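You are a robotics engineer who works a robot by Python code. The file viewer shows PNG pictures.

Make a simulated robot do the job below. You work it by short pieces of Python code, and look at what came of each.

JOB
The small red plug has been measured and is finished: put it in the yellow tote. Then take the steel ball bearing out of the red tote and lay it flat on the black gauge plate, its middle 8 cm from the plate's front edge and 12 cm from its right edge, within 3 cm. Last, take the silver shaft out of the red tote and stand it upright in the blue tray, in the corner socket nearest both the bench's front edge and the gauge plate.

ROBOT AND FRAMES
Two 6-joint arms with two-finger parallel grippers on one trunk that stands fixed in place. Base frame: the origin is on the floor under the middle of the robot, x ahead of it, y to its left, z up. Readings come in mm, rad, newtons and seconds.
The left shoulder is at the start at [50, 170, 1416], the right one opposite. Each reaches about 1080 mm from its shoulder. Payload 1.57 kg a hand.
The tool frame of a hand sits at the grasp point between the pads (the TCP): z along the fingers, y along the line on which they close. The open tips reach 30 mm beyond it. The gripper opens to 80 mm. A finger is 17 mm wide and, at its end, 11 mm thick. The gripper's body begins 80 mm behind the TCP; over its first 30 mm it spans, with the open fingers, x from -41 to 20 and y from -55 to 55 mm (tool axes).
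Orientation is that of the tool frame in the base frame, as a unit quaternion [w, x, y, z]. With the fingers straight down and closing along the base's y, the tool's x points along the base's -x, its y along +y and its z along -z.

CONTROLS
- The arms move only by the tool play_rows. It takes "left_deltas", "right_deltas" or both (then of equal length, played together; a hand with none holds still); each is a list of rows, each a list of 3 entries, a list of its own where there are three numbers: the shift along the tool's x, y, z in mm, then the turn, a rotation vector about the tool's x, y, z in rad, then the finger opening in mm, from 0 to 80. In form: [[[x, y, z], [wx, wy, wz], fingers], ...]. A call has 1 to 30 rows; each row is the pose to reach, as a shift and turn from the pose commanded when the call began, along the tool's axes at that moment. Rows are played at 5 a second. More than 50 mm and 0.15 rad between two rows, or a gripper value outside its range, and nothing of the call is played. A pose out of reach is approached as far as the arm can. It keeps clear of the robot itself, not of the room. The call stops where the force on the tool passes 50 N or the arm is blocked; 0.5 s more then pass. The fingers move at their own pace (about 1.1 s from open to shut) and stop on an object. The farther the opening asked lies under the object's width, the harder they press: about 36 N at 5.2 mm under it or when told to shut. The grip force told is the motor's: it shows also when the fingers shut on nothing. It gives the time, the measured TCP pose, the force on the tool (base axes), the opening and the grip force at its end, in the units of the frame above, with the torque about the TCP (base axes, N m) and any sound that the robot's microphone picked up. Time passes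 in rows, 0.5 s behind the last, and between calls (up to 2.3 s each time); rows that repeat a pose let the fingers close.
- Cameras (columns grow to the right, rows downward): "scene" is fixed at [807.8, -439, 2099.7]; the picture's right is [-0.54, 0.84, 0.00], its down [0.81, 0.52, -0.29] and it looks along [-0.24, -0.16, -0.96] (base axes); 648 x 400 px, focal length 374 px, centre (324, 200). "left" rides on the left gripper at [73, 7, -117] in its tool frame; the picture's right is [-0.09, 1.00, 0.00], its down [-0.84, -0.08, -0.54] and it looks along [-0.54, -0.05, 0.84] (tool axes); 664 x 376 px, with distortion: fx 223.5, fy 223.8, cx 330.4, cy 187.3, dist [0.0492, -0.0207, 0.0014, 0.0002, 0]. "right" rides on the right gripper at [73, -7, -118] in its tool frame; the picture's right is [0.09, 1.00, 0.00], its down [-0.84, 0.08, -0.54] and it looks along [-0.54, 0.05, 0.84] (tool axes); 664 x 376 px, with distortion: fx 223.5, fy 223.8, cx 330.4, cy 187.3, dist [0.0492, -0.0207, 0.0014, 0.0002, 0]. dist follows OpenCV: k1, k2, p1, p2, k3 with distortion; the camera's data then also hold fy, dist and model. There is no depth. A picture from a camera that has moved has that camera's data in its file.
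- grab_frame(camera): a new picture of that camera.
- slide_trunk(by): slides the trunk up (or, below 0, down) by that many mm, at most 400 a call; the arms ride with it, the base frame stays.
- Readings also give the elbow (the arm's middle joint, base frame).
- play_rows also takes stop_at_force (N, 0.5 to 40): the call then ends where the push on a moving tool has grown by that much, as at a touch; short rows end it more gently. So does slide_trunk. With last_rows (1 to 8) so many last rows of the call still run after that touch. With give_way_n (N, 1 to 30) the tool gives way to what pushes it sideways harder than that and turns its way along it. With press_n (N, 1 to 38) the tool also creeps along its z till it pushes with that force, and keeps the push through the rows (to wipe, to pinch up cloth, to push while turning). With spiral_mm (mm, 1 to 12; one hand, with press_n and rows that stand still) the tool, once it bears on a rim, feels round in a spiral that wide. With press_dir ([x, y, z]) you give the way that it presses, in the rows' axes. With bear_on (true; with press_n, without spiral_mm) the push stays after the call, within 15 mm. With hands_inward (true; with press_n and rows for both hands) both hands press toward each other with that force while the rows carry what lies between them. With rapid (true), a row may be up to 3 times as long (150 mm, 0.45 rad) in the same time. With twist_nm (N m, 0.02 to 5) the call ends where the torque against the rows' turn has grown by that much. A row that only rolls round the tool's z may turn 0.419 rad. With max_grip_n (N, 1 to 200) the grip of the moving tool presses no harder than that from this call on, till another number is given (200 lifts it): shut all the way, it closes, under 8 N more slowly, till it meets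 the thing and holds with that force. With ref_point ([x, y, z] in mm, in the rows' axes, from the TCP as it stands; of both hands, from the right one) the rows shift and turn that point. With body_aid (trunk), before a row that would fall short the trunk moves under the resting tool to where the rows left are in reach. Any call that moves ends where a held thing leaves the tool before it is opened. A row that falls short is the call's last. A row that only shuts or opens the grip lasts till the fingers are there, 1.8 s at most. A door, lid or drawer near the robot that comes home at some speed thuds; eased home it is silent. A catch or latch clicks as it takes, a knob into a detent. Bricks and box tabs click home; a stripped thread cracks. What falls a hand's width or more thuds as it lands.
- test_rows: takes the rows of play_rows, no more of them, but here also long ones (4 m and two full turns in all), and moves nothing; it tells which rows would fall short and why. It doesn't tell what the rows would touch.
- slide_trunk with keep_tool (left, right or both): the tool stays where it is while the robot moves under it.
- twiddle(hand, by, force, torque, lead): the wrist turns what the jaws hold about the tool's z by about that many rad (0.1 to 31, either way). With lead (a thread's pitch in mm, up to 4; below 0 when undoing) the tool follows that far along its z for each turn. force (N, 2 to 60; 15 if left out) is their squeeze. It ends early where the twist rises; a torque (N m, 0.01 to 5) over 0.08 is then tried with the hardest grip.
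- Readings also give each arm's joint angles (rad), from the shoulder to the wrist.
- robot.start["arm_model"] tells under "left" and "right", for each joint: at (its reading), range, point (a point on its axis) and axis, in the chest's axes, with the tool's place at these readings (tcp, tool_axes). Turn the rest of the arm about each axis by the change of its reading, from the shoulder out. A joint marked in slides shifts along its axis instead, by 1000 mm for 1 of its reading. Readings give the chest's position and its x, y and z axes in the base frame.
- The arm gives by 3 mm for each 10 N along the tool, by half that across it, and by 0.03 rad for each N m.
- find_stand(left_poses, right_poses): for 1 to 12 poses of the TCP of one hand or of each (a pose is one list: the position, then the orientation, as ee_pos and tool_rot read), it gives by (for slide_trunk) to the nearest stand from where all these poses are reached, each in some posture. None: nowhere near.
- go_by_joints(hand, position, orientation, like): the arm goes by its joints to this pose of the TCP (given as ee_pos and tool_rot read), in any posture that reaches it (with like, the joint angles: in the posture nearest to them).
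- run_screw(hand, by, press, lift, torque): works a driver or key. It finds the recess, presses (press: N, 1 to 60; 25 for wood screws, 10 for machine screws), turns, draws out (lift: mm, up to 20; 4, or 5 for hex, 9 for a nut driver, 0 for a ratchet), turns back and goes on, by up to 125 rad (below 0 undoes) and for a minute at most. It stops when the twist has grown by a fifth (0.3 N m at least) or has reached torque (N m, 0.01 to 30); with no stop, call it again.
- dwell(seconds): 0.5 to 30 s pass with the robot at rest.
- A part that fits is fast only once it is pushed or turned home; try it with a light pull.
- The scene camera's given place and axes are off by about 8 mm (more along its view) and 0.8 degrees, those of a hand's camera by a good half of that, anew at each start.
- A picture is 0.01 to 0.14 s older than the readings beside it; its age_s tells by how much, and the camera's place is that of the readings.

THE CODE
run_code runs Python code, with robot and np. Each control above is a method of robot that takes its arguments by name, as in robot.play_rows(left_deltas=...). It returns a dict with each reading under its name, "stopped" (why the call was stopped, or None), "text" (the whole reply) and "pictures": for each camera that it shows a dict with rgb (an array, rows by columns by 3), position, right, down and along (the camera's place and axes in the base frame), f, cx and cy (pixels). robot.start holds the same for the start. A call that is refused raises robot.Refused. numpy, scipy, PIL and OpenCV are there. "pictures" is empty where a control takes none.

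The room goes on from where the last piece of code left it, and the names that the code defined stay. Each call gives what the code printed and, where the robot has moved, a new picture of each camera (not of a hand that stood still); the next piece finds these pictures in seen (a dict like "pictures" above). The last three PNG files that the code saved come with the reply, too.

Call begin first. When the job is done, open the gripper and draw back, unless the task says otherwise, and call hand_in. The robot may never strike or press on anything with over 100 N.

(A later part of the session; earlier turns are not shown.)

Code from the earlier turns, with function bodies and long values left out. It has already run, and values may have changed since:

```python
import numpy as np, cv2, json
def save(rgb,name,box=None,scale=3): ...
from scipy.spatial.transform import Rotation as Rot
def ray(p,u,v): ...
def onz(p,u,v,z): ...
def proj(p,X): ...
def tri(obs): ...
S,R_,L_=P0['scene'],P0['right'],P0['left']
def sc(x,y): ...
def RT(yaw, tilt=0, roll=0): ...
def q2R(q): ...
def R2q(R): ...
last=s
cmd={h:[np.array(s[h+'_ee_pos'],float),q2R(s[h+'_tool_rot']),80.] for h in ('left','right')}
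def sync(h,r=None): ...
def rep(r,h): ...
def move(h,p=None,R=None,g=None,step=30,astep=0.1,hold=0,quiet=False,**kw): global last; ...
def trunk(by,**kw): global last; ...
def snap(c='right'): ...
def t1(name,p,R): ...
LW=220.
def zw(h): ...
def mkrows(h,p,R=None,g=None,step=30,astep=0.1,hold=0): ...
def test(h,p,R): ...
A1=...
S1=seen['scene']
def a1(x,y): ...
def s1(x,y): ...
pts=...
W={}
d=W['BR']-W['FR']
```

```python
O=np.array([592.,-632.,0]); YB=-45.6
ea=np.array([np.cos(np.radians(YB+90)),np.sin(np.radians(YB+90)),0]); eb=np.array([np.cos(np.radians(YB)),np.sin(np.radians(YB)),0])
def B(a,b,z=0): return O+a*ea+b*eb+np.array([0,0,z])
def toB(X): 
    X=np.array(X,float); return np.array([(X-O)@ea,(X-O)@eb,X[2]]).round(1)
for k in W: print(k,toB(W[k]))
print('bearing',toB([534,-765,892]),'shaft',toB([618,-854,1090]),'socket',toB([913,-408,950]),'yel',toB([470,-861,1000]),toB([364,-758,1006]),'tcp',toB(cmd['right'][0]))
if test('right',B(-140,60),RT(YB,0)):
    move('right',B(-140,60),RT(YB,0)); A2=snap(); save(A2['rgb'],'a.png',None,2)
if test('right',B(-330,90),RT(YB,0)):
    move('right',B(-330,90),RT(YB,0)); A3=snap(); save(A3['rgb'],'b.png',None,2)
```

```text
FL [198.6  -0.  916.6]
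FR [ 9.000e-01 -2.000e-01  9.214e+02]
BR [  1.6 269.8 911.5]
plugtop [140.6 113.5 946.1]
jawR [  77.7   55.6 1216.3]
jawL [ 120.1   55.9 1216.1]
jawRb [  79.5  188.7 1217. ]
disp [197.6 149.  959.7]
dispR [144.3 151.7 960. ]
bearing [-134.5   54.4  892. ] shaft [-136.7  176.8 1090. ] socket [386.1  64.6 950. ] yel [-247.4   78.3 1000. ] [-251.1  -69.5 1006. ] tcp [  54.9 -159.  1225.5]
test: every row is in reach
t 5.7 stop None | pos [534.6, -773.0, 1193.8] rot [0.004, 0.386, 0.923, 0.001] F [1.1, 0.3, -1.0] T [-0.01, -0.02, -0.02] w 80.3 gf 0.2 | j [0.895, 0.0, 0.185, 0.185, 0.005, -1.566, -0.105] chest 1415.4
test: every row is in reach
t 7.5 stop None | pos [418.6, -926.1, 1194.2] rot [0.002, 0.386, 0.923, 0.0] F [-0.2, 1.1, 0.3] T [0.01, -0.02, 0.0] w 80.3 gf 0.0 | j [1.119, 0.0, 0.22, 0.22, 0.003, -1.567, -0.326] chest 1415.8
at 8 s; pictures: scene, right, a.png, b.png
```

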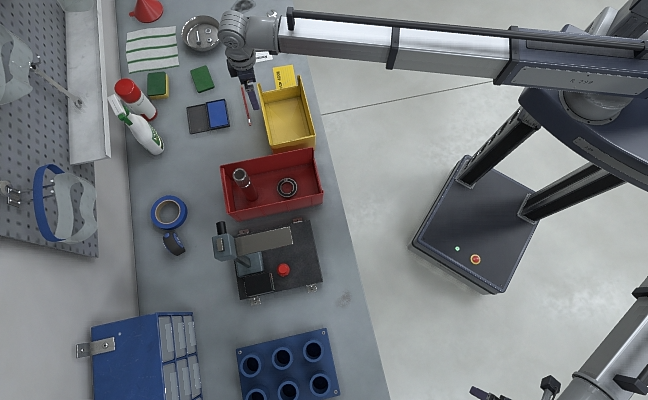

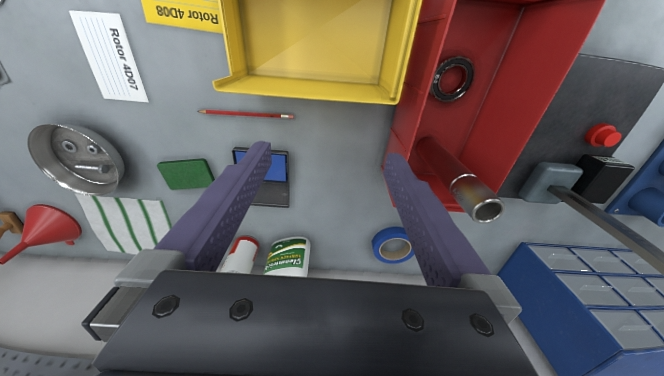

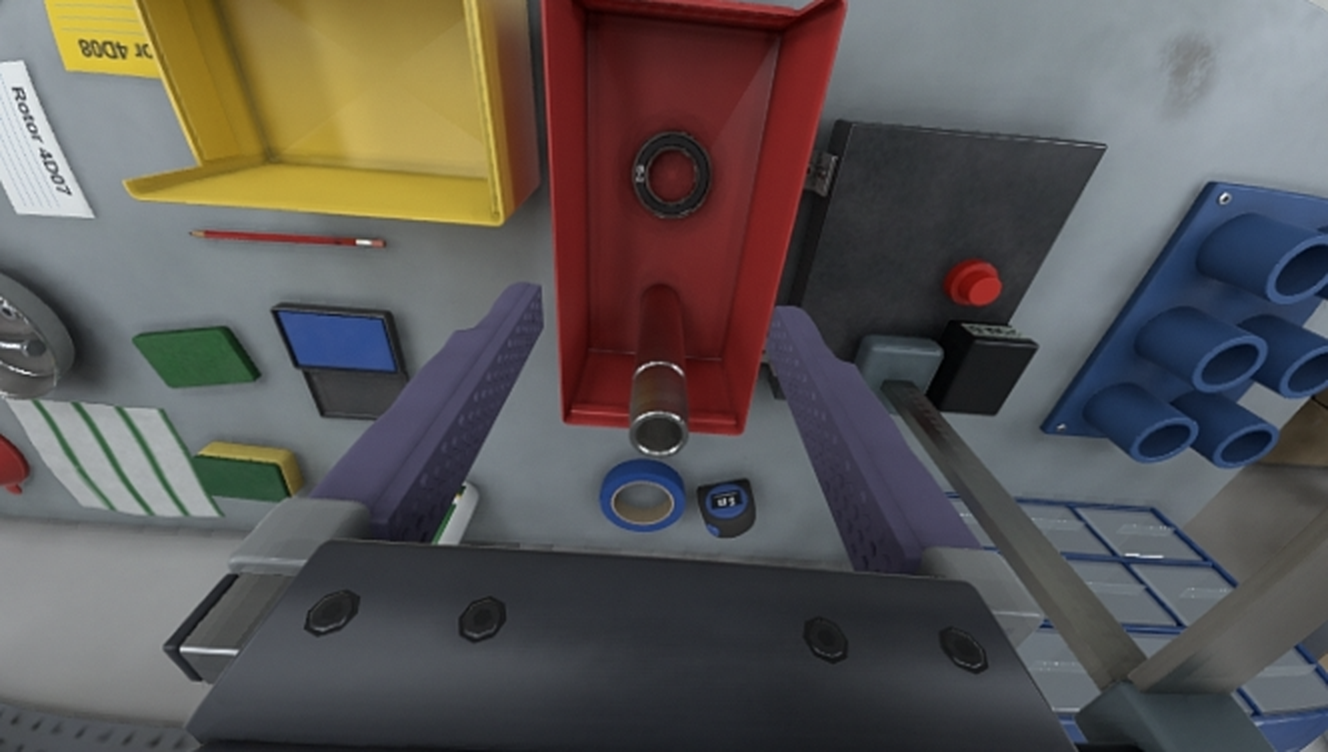

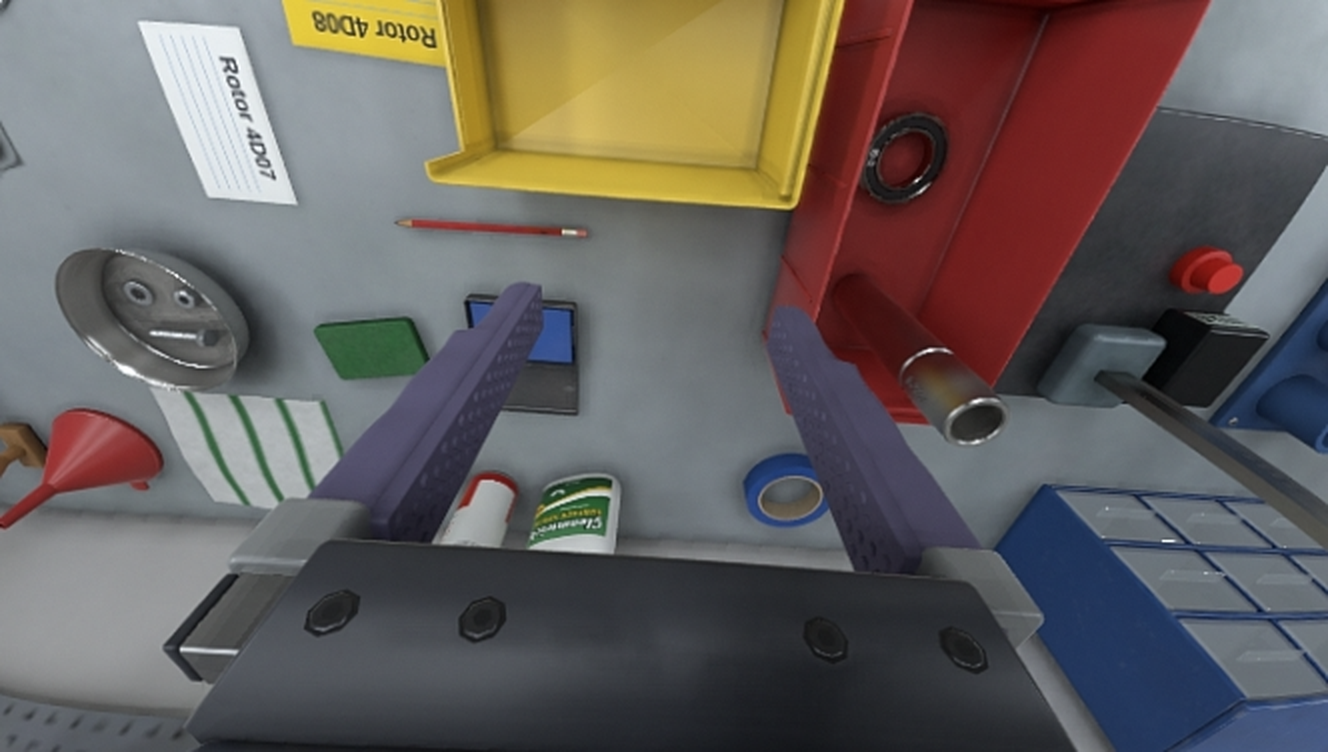

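```python
def h2(p,x,y): return (p,x/2-.25,y/2-.25)
def sc(x,y): return (S,130+x/4-.375,40+y/4-.375)
pts={
'bearing':[h2(A1,479,168),h2(A2,672,176),h2(A3,907,159),sc(629,590)],
'shafttop':[h2(A2,658,433),h2(A3,975,421),sc(437,536)],
'plugtop':[a1(498,514),s1(742,580),h2(A2,986,290),h2(A3,1225,277)],
'yel_backL':[h2(A1,337,253),h2(A2,499,223),h2(A3,795,208),sc(562,422)],
'yel_frontL':[h2(A1,213,99),sc(742,381)],
'yel_backR':[h2(A1,78,230),h2(A2,127,186),h2(A3,428,168),sc(513,175)],
'yel_floor_backR':[h2(A2,268,160),h2(A3,500,150),sc(541,256)],
'yel_floor_backL':[h2(A3,757,166),h2(A2,487,177)],
'yel_lip_back':[h2(A2,200,166),h2(A3,463,152),sc(530,207)],
'red_backR':[h2(A2,565,421),sc(362,503),(R_,115,205)],
'red_backL':[h2(A2,742,433),sc(390,695)],
'red_frontRtop':[h2(A1,288,130),sc(731,432)],
'red_frontLtop':[h2(A1,503,153),sc(772,607)],
'red_lipR':[h2(A1,333,86),h2(A2,586,8)],
'red_lipL':[h2(A1,508,104),h2(A2,783,30)],
'sock':[h2(A1,972,268),sc(732,1243),(L_,138,194),h2(A2,1308,270)],
'sock2':[h2(A1,918,315),sc(608,1272),h2(A2,1231,363)],
'sock3':[h2(A1,879,352),sc(482,1303),h2(A2,1168,439)],
'sock4':[h2(A1,1058,273),sc(760,1378),(L_,184.5,216)],
'screw':[h2(A1,941,194),sc(774,1170),h2(A2,1224,198),(L_,145,156)],
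'FL':[a1(755,218),s1(1105,690),h2(A2,1106,145)],
'FR':[a1(128,162),s1(995,138),h2(A2,851,122)],
}
for k,o in pts.items():
    X,e=tri(o);W[k]=X;print(k,X,toB(X),e)
```

```text
bearing [ 535.9 -760.8  897.8] [-130.2   52.8  897.8] [2.8, 1.2, 2.0, 3.6]
shafttop [ 619.5 -847.5 1093.8] [-131.1  173.2 1093.8] [1.9, 1.9, 2.9]
plugtop [ 770.3 -612.6  949. ] [141.  110.9 949. ] [0.9, 2.5, 1.7, 0.8]
yel_backL [ 471.3 -858.2 1003.6] [-244.5   77.2 1003.6] [2.6, 3.3, 2.5, 2.8]
yel_frontL [ 364.9 -760.2  998.1] [-252.   -67.3  998.1] [4.0, 4.0]
yel_backR [  304.8 -1024.6   998.8] [-479.9   79.6  998.8] [2.5, 3.6, 2.9, 4.8]
yel_floor_backR [  313.7 -1011.4   896.6] [-464.3   76.4  896.6] [2.4, 1.3, 2.0]
yel_floor_backL [ 443.3 -858.   964.7] [-264.4   57.4  964.7] [2.5, 2.5]
yel_lip_back [  303.4 -1018.3   949.6] [-476.5   74.1  949.6] [3.3, 3.0, 5.8]
red_backR [ 613.5 -953.8  999.6] [-209.8  245.   999.6] [1.6, 1.5, 0.3]
red_backL [ 726.3 -840.4 1001.5] [ -49.9  242.9 1001.5] [0.9, 0.9]
red_frontRtop [ 406.2 -742.7 1000.9] [-210.2  -50.9 1000.9] [2.0, 2.0]
red_frontLtop [ 511.3 -635.1 1003.7] [ -59.8  -54.2 1003.7] [0.4, 0.4]
red_lipR [ 417.  -737.3  942.8] [-198.7  -47.2  942.8] [1.3, 1.3]
red_lipL [ 508.8 -646.7  938.4] [-69.7 -47.7 938.4] [0.2, 0.2]
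sock [ 912.6 -406.   956.8] [387.2  62.8 956.8] [2.6, 3.5, 4.9, 2.2]
sock2 [ 976.9 -470.5  956.5] [388.  153.9 956.5] [1.9, 2.2, 1.8]
sock3 [1040.9 -534.   957.4] [389.3 244.1 957.4] [2.6, 2.0, 3.0]
sock4 [ 973.7 -342.3  956. ] [475.4  60.1 956. ] [3.9, 3.7, 4.4]
screw [ 859.2 -407.5  894.4] [348.   26.6 894.4] [0.9, 1.8, 1.4, 2.3]
FL [ 733.  -492.1  918.6] [198.6  -1.3 918.6] [0.7, 1.3, 1.3]
FR [ 592.  -632.   919.5] [  0.    0.  919.5] [1.6, 0.3, 1.3]
at 8 s; pictures: none, as the robot has not moved
```

```python
if test('right',B(-140,-60),RT(YB,15)):
    move('right',B(-140,-60),RT(YB,15)); A4=snap()
if test('right',B(141,-50),RT(YB,30)):
    move('right',B(141,-50),RT(YB,30))
    trunk(-190); A5=snap(); save(A5['rgb'],'a.png',None,2)
    print(toB(cmd['right'][0]))
save(A4['rgb'],'b.png',None,2)
```

```text
test: every row is in reach
t 10.4 stop None | pos [450.0, -685.9, 1203.0] rot [0.12, 0.383, 0.915, -0.05] F [-0.1, -0.1, 1.0] T [0.03, 0.03, 0.07] w 80.3 gf 0.1 | j [0.923, 0.0, 0.098, 0.098, 0.037, -1.311, -0.134] chest 1415.0
test: every row is in reach
t 12.9 stop None | pos [656.6, -495.9, 1224.8] rot [0.241, 0.374, 0.89, -0.098] F [0.6, -0.3, 0.3] T [0.01, 0.02, 0.0] w 80.3 gf 0.1 | j [0.436, 0.0, 0.093, 0.093, -0.197, -1.079, 0.41] chest 1415.0
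t 15.3 stop None | pos [658.0, -496.8, 1033.1] rot [0.24, 0.374, 0.89, -0.098] F [0.4, 0.2, 0.0] T [0.0, -0.03, 0.02] w 80.3 gf 0.0 | j [0.438, 0.0, 0.093, 0.093, -0.195, -1.079, 0.408] chest 1224.1
[ 141.7  -50.4 1033.1]
at 15 s; pictures: scene, right, left, a.png, b.png
```

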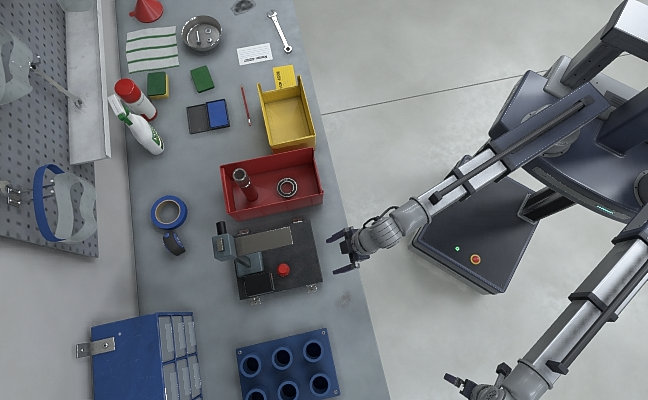

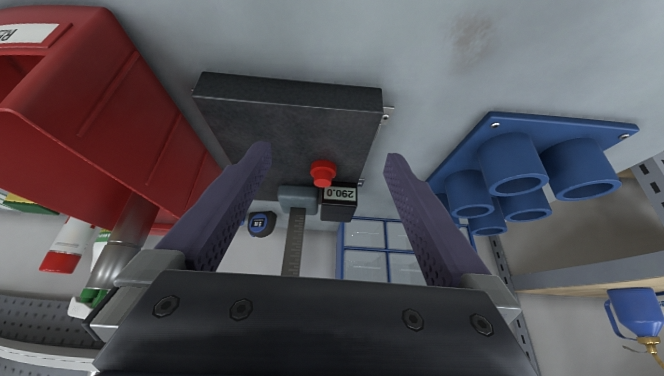

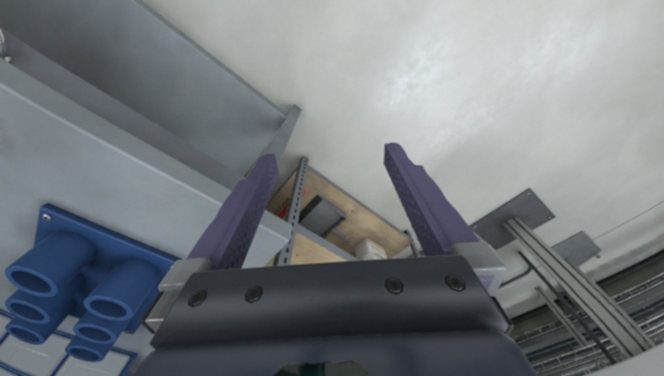

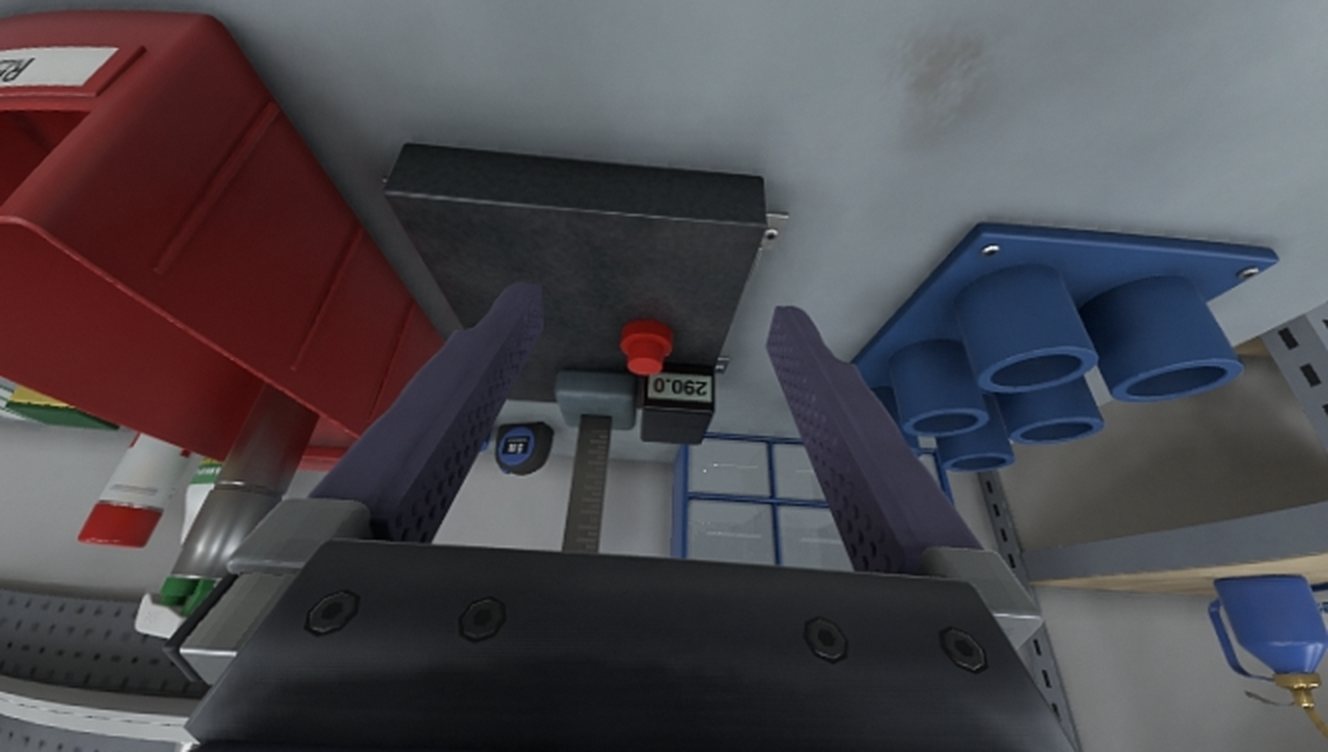

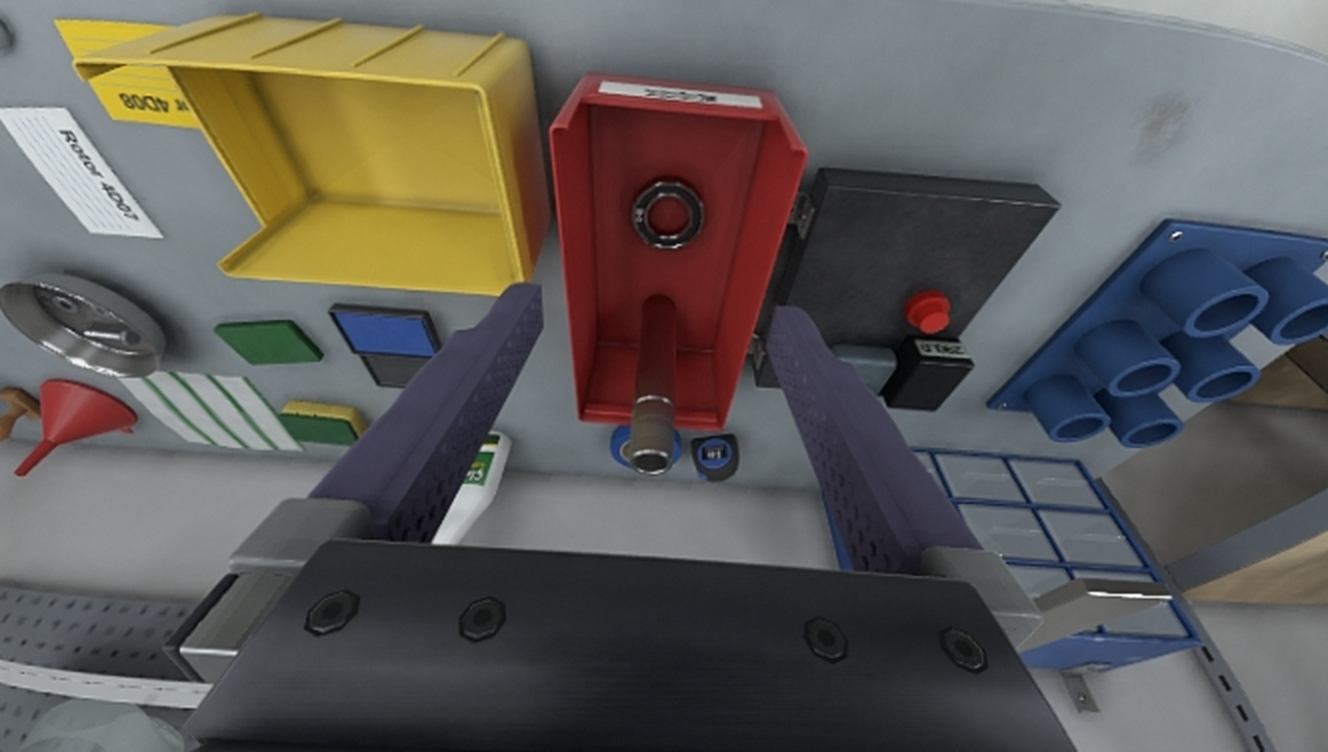

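```python
move('right',B(141,85),RT(YB,30),g=0,hold=3); A6=snap()
move('right',g=70,hold=3); A7=snap()
save(A6['rgb'],'a.png',(230,30,430,230),5)
save(A7['rgb'],'b.png',(230,30,430,230),5)
def campose(p,r,h='right'):
    R=q2R(r[h+'_tool_rot']);return R.T@(p['position']-np.array(r[h+'_ee_pos'])),R.T@np.stack([p['right'],p['down'],p['along']],1)
print(campose(A7,last))
pc,Rc_=cmd['right'][:2]
for y in (0,35,-35):
    for x in (-8.5,0,8.5): print(x,y,(proj(A7,np.array(last['right_ee_pos'])+Rc_@[x,y,30])[0]+.5-[230,30])*5)
```

```text
t 17.4 stop None | pos [752.8, -594.4, 1033.8] rot [0.237, 0.373, 0.891, -0.101] F [-0.2, -0.4, -0.4] T [0.01, 0.01, 0.04] w 0.0 gf 28.0 | j [0.504, 0.0, 0.157, 0.157, -0.168, -1.07, 0.333] chest 1224.5
t 19.6 stop None | pos [752.9, -594.5, 1033.9] rot [0.239, 0.373, 0.891, -0.102] F [0.0, 0.1, 0.0] T [0.0, 0.0, 0.01] w 69.8 gf 0.0 | j [0.504, 0.0, 0.157, 0.157, -0.168, -1.07, 0.333] chest 1224.5
(array([  73.75669917,   -6.00110531, -117.55133374]), array([[ 9.19435887e-02, -8.37899105e-01, -5.38053139e-01],
       [ 9.95774022e-01,  7.75554750e-02,  4.94059850e-02],
       [ 3.65804794e-04, -5.40306254e-01,  8.41459921e-01]]))
-8.5 0 [494.58109433 720.07572827]
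0 0 [499.82639631 669.64727511]
8.5 0 [505.37725759 616.2627552 ]
-8.5 35 [723.54954572 739.48073455]
0 35 [735.16475584 690.02253339]
8.5 35 [747.49971017 637.68957592]
-8.5 -35 [260.74236156 700.10765986]
0 -35 [259.37105541 648.44923769]
8.5 -35 [257.86895091 593.7169433 ]
at 20 s; pictures: scene, right, a.png, b.png
```

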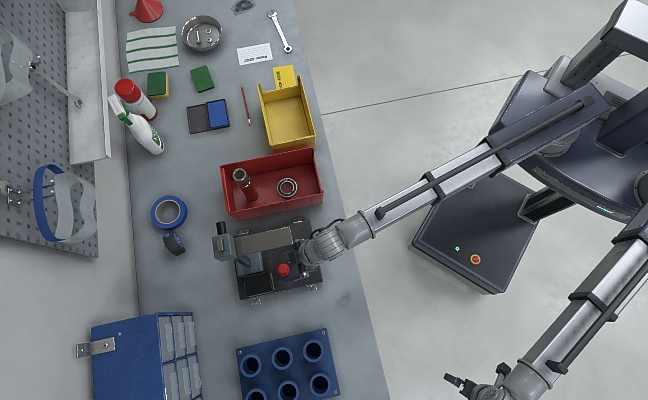

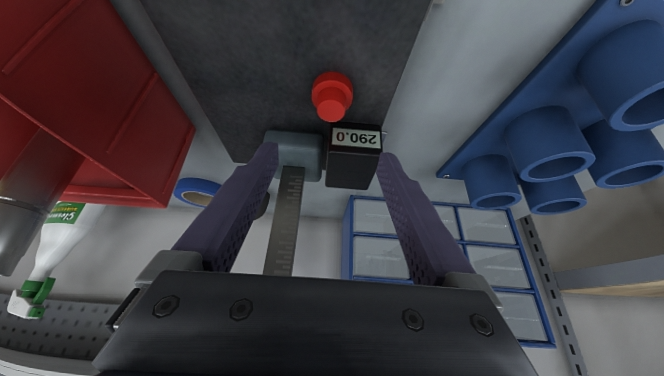

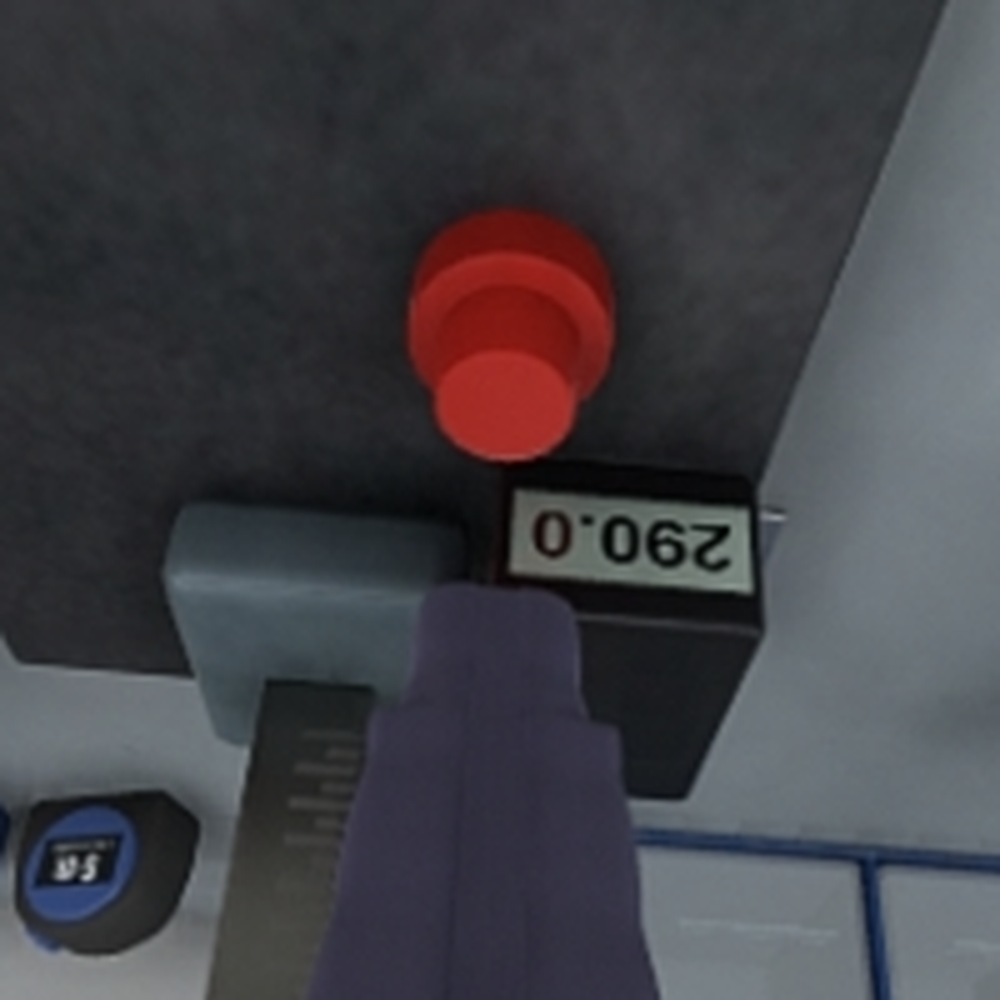

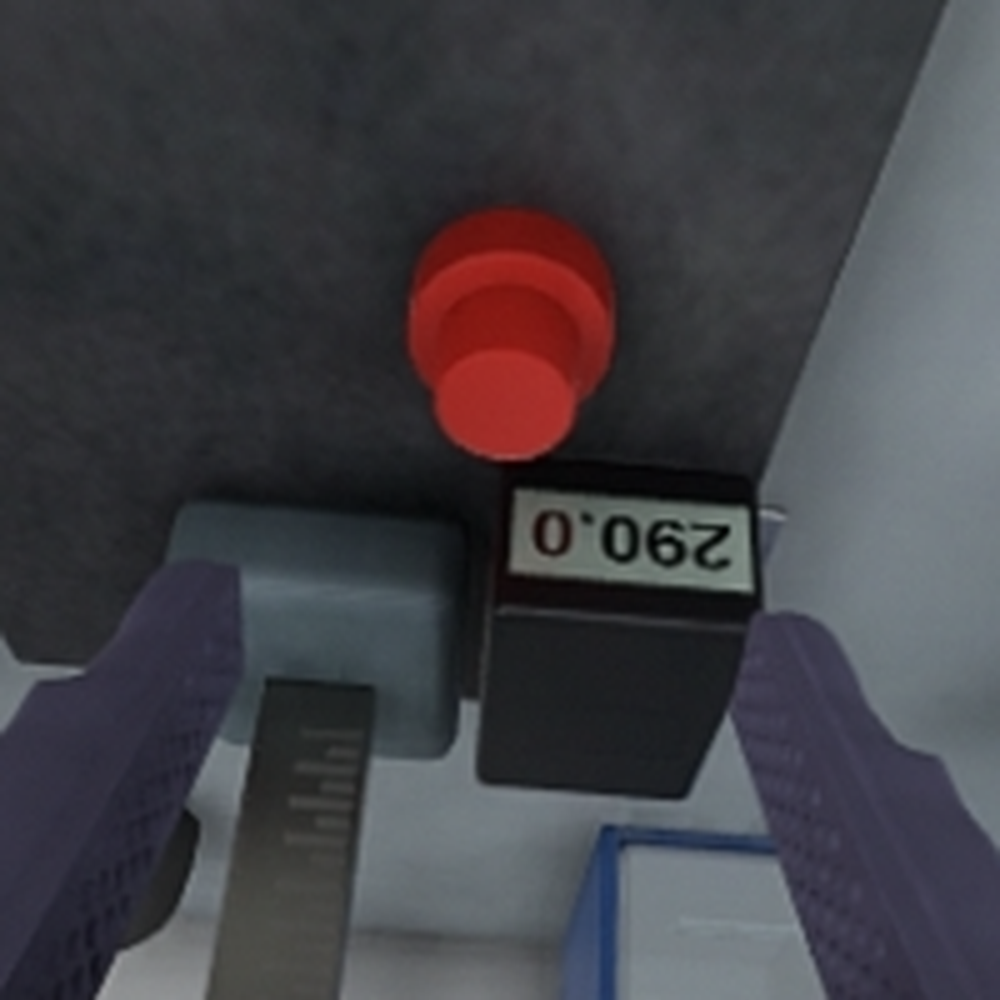

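```python
from scipy.optimize import least_squares
def a6(x,y): return (A6,230+x/5-.5,30+y/5-.5)
pts['plugtop']+= [a6(505,405),h2(A5,646,366),h2(A4,934,320)]
pts['FL']+=[h2(A5,767,225),h2(A4,1061,206)]
pts['FR']+=[h2(A5,385,192),h2(A4,829,169)]
pts['screw']+=[h2(A5,991,250),h2(A4,1176,236)]
pts['sock']+=[h2(A5,1038,369),h2(A4,1225,310)]
pts['sock2']+=[h2(A5,949,421),h2(A4,1145,376)]
pts['sock3']+=[h2(A4,1080,428)]
pts['sock4']+=[h2(A5,1183,380)]
pts['bearing']+=[h2(A4,667,216)]
pts['shafttop']+=[h2(A4,652,461)]
pts['disp']=[a1(618,612),s1(662,770),a6(763,634),h2(A5,714,412),h2(A4,973,364)]
pts['BR']=[a1(152,643),a6(18,660),h2(A4,757,386)]
pts['yel_backR']+=[h2(A4,220,268)]
pts['red_backR']+=[h2(A4,580,417)]
pts['red_backL']+=[h2(A4,725,429)]
pts['red_frontRtop']+=[h2(A4,553,128)]
pts['red_frontLtop']+=[h2(A4,805,153)]
pts['yel_frontL']+=[h2(A4,481,88)]
pts['yel_floor_backR']+=[h2(A4,310,200)]
pts.pop('yel_floor_backL',None)
def kind(p): return 'scene' if p['f']>300 else ('left' if p is L_ else 'right')
CAL={k:np.zeros(6) for k in('scene','left','right')}
def corr(p,c=None,e=None):
    c=CAL[kind(p)] if c is None else c
    if e is not None: c=c+e
    M=np.stack([p['right'],p['down'],p['along']],1)
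    U,_,Vt=np.linalg.svd(M);M=U@Vt
    M2=M@Rot.from_rotvec(c[3:]).as_matrix()
    q=dict(p);q['position']=np.array(p['position'])+M@c[:3];q['right'],q['down'],q['along']=M2.T
    return q
def BA(pts,verbose=True):
    names=list(pts);pics=[]
    for o in pts.values():
        for p,u,v in o:
            if kind(p)=='right' and not any(p is q for q in pics): pics.append(p)
    X0=np.array([tri(pts[k])[0] for k in names])
    def un(x): return dict(scene=x[:6],left=x[6:12],right=x[12:18]),x[18:18+6*len(pics)].reshape(-1,6),x[18+6*len(pics):].reshape(-1,3)
    def f(x):
        c,E,X=un(x);res=[];cache={}
        for i,k in enumerate(names):
            for p,u,v in pts[k]:
                if id(p) not in cache:
                    e=None
                    for j,q in enumerate(pics):
                        if q is p:e=E[j]
                    cache[id(p)]=corr(p,c[kind(p)],e)
                res+=list((proj(cache[id(p)],X[i])[0]-[u,v])/0.6)
        res+=list(c['scene']/[5,5,9,.01,.01,.01])+list(c['left']/[3,3,4,.006,.006,.006])+list(c['right']/[3,3,4,.006,.006,.006])+list((E/[.6,.6,.6,.002,.002,.002]).ravel())
        return np.array(res)
    x0=np.concatenate([np.zeros(18+6*len(pics)),X0.ravel()])
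    sol=least_squares(f,x0,loss='soft_l1',x_scale='jac',max_nfev=25)
    c,E,X=un(sol.x);CAL.update(c);r=f(sol.x)*.6;i0=0
    for k in c: print(k,c[k][:3].round(1),np.degrees(c[k][3:]).round(2))
    for i,k in enumerate(names):
        n=len(pts[k]);W[k]=X[i]
        if verbose: print(k,toB(X[i]),np.linalg.norm(r[i0:i0+2*n].reshape(-1,2),axis=1).round(1))
        i0+=2*n
BA(pts)
q=corr(A7)
for y in (0,35,-35):
    for x in (-8.5,8.5): print(x,y,(proj(q,np.array(last['right_ee_pos'])+Rc_@[x,y,30])[0]+.5-[230,30])*5)
```

```text
scene [ 0.9 -0.9  5.4] [-0.07 -0.12  0.01]
left [ 0.2  2.4 -3.3] [-0.14 -0.14 -0.2 ]
right [0.3 4.1 1.8] [ 0.04 -0.28 -0.23]
bearing [-131.8   56.2  899.1] [0.7 0.4 0.5 0.1 0.4]
shafttop [-130.9  175.6 1094. ] [0.3 0.1 0.3 0.9]
plugtop [139.  113.6 948.4] [0.7 0.5 0.7 0.7 0.2 0.3 0.4]
yel_backL [-244.9   79.9 1006.5] [0.4 1.6 0.8 0.3]
yel_frontL [-249.5  -64.5 1002.5] [0.9 1.1 0.4]
yel_backR [-476.3   80.5 1006.1] [0.2 0.2 0.5 1.1 0.5]
yel_floor_backR [-465.6   79.9  897.5] [0.2 0.9 0.6 0.4]
yel_lip_back [-475.5   77.5  950.6] [0.2 0.1 1.1]
red_backR [-207.4  245.3 1004.4] [0.3 0.3 0.1 0.5]
red_backL [ -49.3  243.3 1005.2] [0.8 0.1 1.2]
red_frontRtop [-209.6  -48.6 1004.8] [0.5 0.4 0.5]
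red_frontLtop [ -58.2  -53.4 1011.5] [1.6 0.5 0.9]
red_lipR [-199.9  -41.9  940.7] [3.9 0.9]
red_lipL [-71.6 -43.2 939.3] [0.4 0.4]
sock [385.   66.8 955.6] [1.9 0.4 0.2 0.9 0.3 1.1]
sock2 [386.5 156.2 955.6] [0.3 0.5 0.3 0.5 0.1]
sock3 [386.5 245.7 958.1] [1.  0.3 0.7 0.5]
sock4 [473.6  62.2 957.9] [1.2 0.9 0.4 0.2]
screw [346.3  30.8 894.2] [0.4 0.8 0.4 0.5 0.1 0.3]
FL [196.7   2.1 919.1] [0.3 0.5 0.5 0.2 1.1]
FR [-7.000e-01  4.200e+00  9.186e+02] [1.1 0.9 1.  0.4 7.7]
disp [195.6 151.8 964.5] [1.1 1.1 0.5 0.2 0.5]
BR [  2.7 259.7 921.4] [0.3 0.4 0.5]
-8.5 0 [498.54308218 692.88080838]
8.5 0 [509.78261949 586.21984393]
-8.5 35 [730.19033732 713.5839816 ]
8.5 35 [754.96669414 608.95299229]
-8.5 -35 [262.44337396 671.51006912]
8.5 -35 [259.67260517 562.238621  ]
at 20 s; pictures: none, as the robot has not moved
```

```python
move('right',B(139,100.7),RT(YB,30),g=56,hold=2)
trunk(964-last['right_ee_pos'][2],stop_at_force=6)
print(toB(last['right_ee_pos']))
A8=snap(); save(A8['rgb'],'a.png',(230,80,430,280),5)
```

```text
t 20.3 stop None | pos [760.9, -605.1, 1033.1] rot [0.239, 0.373, 0.891, -0.102] F [-0.7, 0.1, -0.4] T [0.01, 0.04, 0.0] w 55.8 gf 0.0 | j [0.511, 0.0, 0.164, 0.164, -0.164, -1.068, 0.325] chest 1224.5
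t 25.1 stop None | pos [761.9, -606.8, 965.3] rot [0.239, 0.373, 0.891, -0.102] F [0.0, 0.9, -0.2] T [0.02, -0.02, -0.03] w 55.8 gf 0.1 | j [0.513, 0.0, 0.164, 0.164, -0.164, -1.068, 0.323] chest 1156.9
[139.  100.9 965.3]
at 25 s; pictures: scene, right, left, a.png
```

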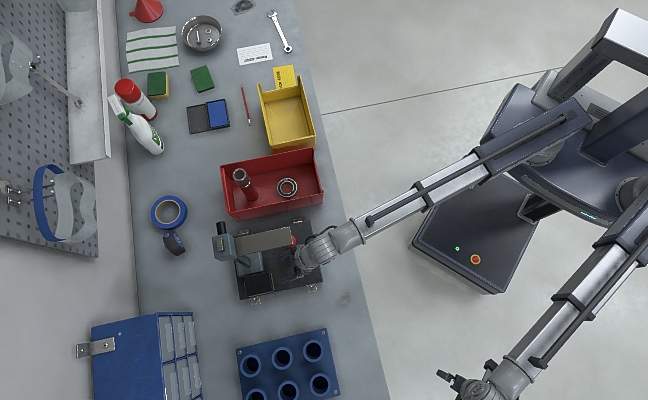

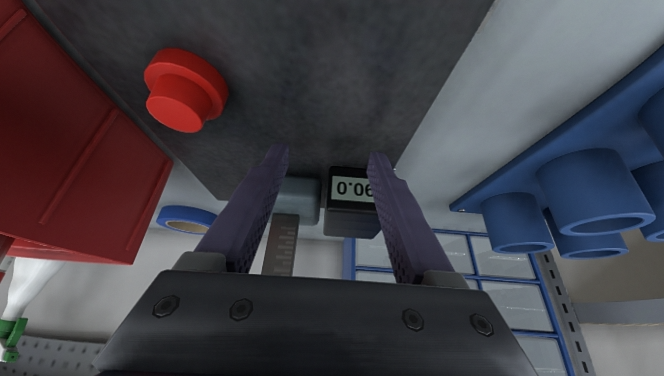

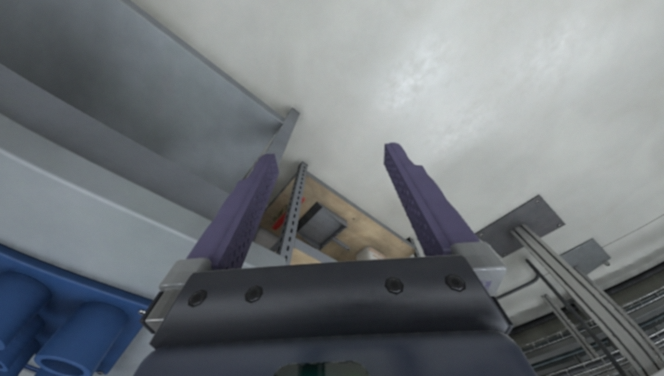

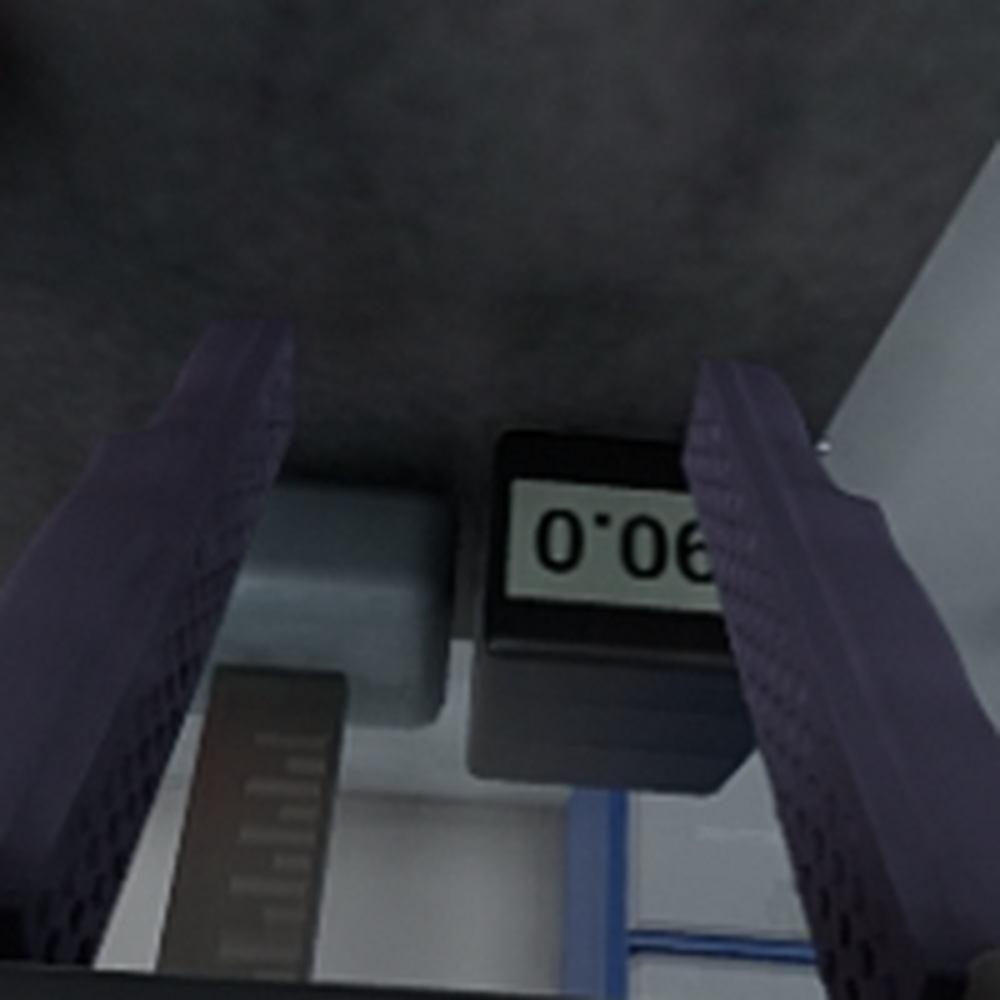

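```python
print(last['text'])
print('plug top now',toB(onz(corr(A8),175,113,948.4)))
trunk(60)
move('right',B(100,20),RT(YB,30),hold=2)
A9=snap(); S2=snap('scene')
save(A9['rgb'],'a.png',None,2)
save(np.hstack([S['rgb'][40:400,130:400],S2['rgb'][40:400,130:400]]),'b.png',None,2.5)
```

```text
t: 25.1
left_ee_pos: [771.3, -25.1, 936.7]
left_tool_rot: [0.0, 0.0, 1.0, 0.0]
left_ft_force: [0.3, 0.2, 0.0]
left_wrist_torque: [0.01, -0.03, 0.0]
left_grip_width: 79.9
left_gripper_force: 0.1
left_joint angles: [-0.264, 0.0, 0.171, 0.176, 0.0, -1.571, 0.264]
left_elbow: [671.9, 1.7, 1157.4]
right_ee_pos: [761.9, -606.8, 965.3]
right_tool_rot: [0.239, 0.373, 0.891, -0.102]
right_ft_force: [0.0, 0.9, -0.2]
right_wrist_torque: [0.02, -0.02, -0.03]
right_grip_width: 55.8
right_gripper_force: 0.1
right_joint angles: [0.513, 0.0, 0.164, 0.164, -0.164, -1.068, 0.323]
right_elbow: [596.2, -476.2, 1157.5]
trunk travel left (down, up): [-662.0, 308.0]
chest position: [0.8, -1.6, 1156.9]
chest axes: [[1.0, 0.0, -0.0008], [0.0, 1.0, 0.0008], [0.0008, -0.0008, 1.0]]
plug top now [ 55.4  75.2 948.4]
t 26.4 stop None | pos [759.9, -605.6, 1025.9] rot [0.239, 0.373, 0.891, -0.102] F [0.7, 0.6, 0.5] T [-0.01, 0.0, -0.01] w 55.8 gf 0.0 | j [0.513, 0.0, 0.164, 0.164, -0.164, -1.068, 0.323] chest 1216.8
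t 27.7 stop None | pos [677.6, -576.7, 1024.6] rot [0.238, 0.373, 0.891, -0.102] F [-0.7, -0.1, -0.4] T [0.02, -0.02, -0.01] w 55.8 gf 0.0 | j [0.536, 0.0, 0.12, 0.12, -0.15, -1.066, 0.297] chest 1216.8
at 28 s; pictures: scene, right, left, a.png, b.png
```

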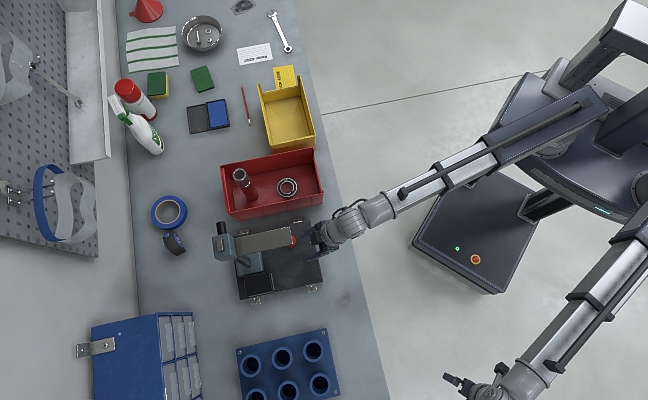

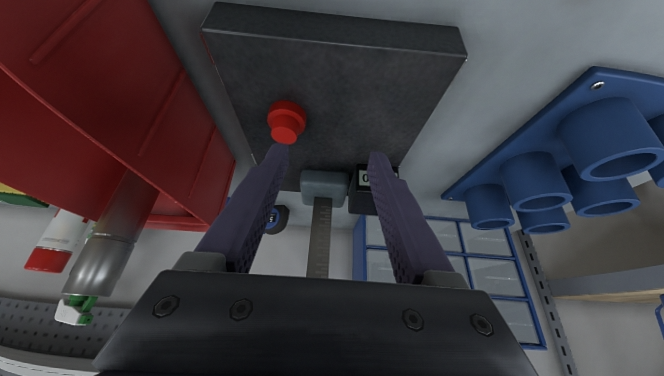

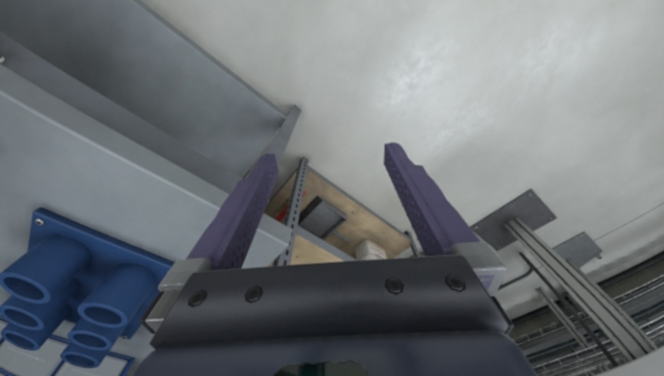

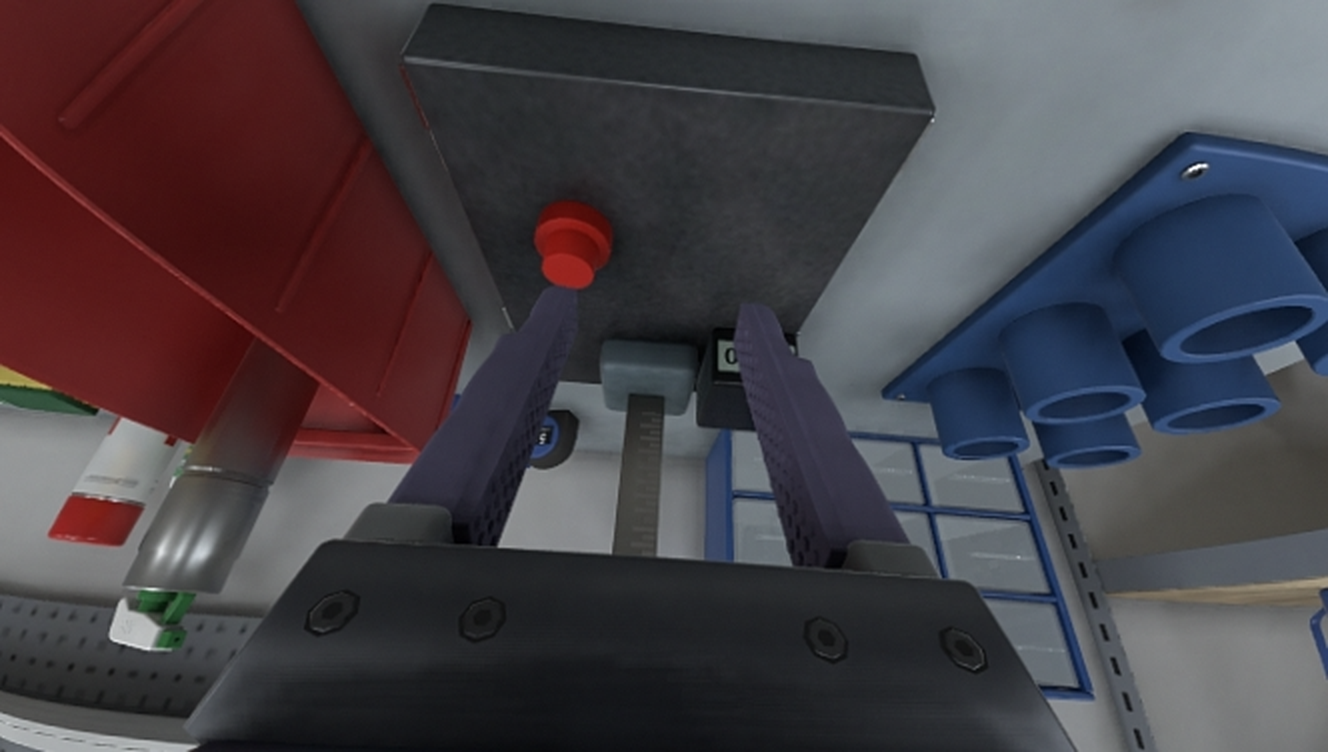

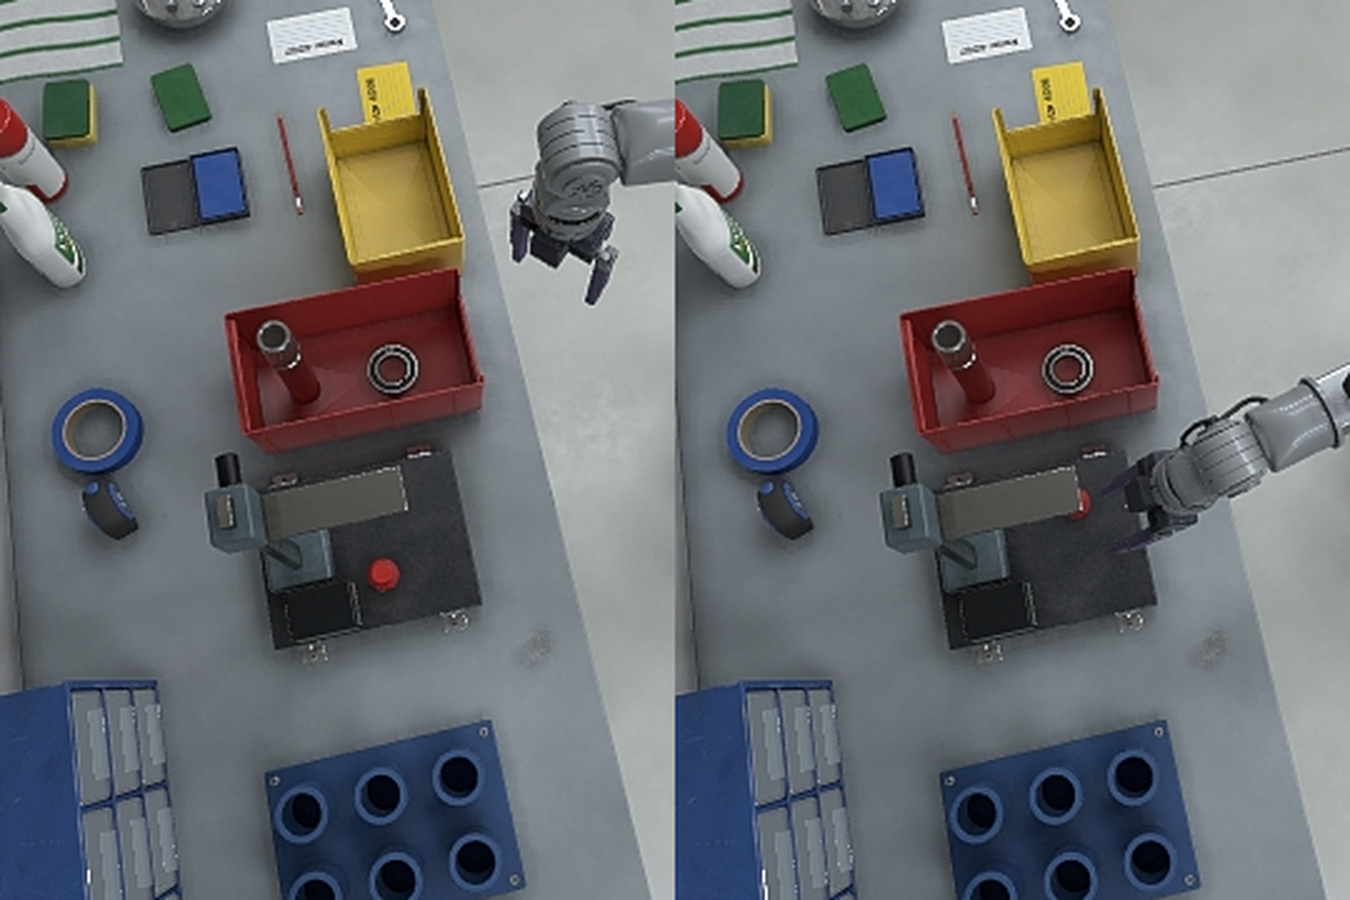

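```python
X=onz(corr(A9),*h2(A9,568,270)[1:],948.4); print(toB(X), toB(tri([(corr(A8),175,113),h2(corr(A9),568,270)])[0]))
a,b,_=toB(X)
move('right',B(a,b-13),RT(YB,30),g=56,hold=2)
A10=snap()
def redblob(p,near):
    im=p['rgb'].astype(int);m=((im[...,0]>1.9*im[...,1])&(im[...,0]>70)).astype(np.uint8)
    n,l,st,c=cv2.connectedComponentsWithStats(m)
    i=min([i for i in range(1,n) if st[i,4]>100],key=lambda i:np.linalg.norm(c[i]-near));return c[i],st[i]
e=proj(corr(A10),B(a,b,933))[0];c,st=redblob(A10,e);print(e,c,st)
if np.linalg.norm(c-e)<5:
    trunk(963.5-last['right_ee_pos'][2],stop_at_force=6)
    print(toB(last['right_ee_pos']))
A11=snap(); save(A11['rgb'],'a.png',(230,80,430,280),5)
```

```text
[ 55.2  77.7 948.4] [ 55.7  75.2 949.4]
t 29.0 stop None | pos [677.6, -640.6, 1025.2] rot [0.238, 0.373, 0.891, -0.102] F [1.0, -0.2, 0.2] T [0.01, 0.01, 0.0] w 55.8 gf 0.1 | j [0.618, 0.0, 0.138, 0.138, -0.105, -1.056, 0.204] chest 1216.8
[334.71021621  90.86931793] [334.18611825  86.76606684] [ 312   60   45   56 1945]
t 33.3 stop None | pos [677.0, -641.2, 963.9] rot [0.238, 0.373, 0.891, -0.102] F [-0.9, 0.3, 0.5] T [0.0, -0.02, 0.02] w 55.8 gf 0.0 | j [0.616, 0.0, 0.138, 0.138, -0.105, -1.056, 0.204] chest 1154.9
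[ 54.3  66.  963.9]
at 33 s; pictures: scene, right, left, a.png
```

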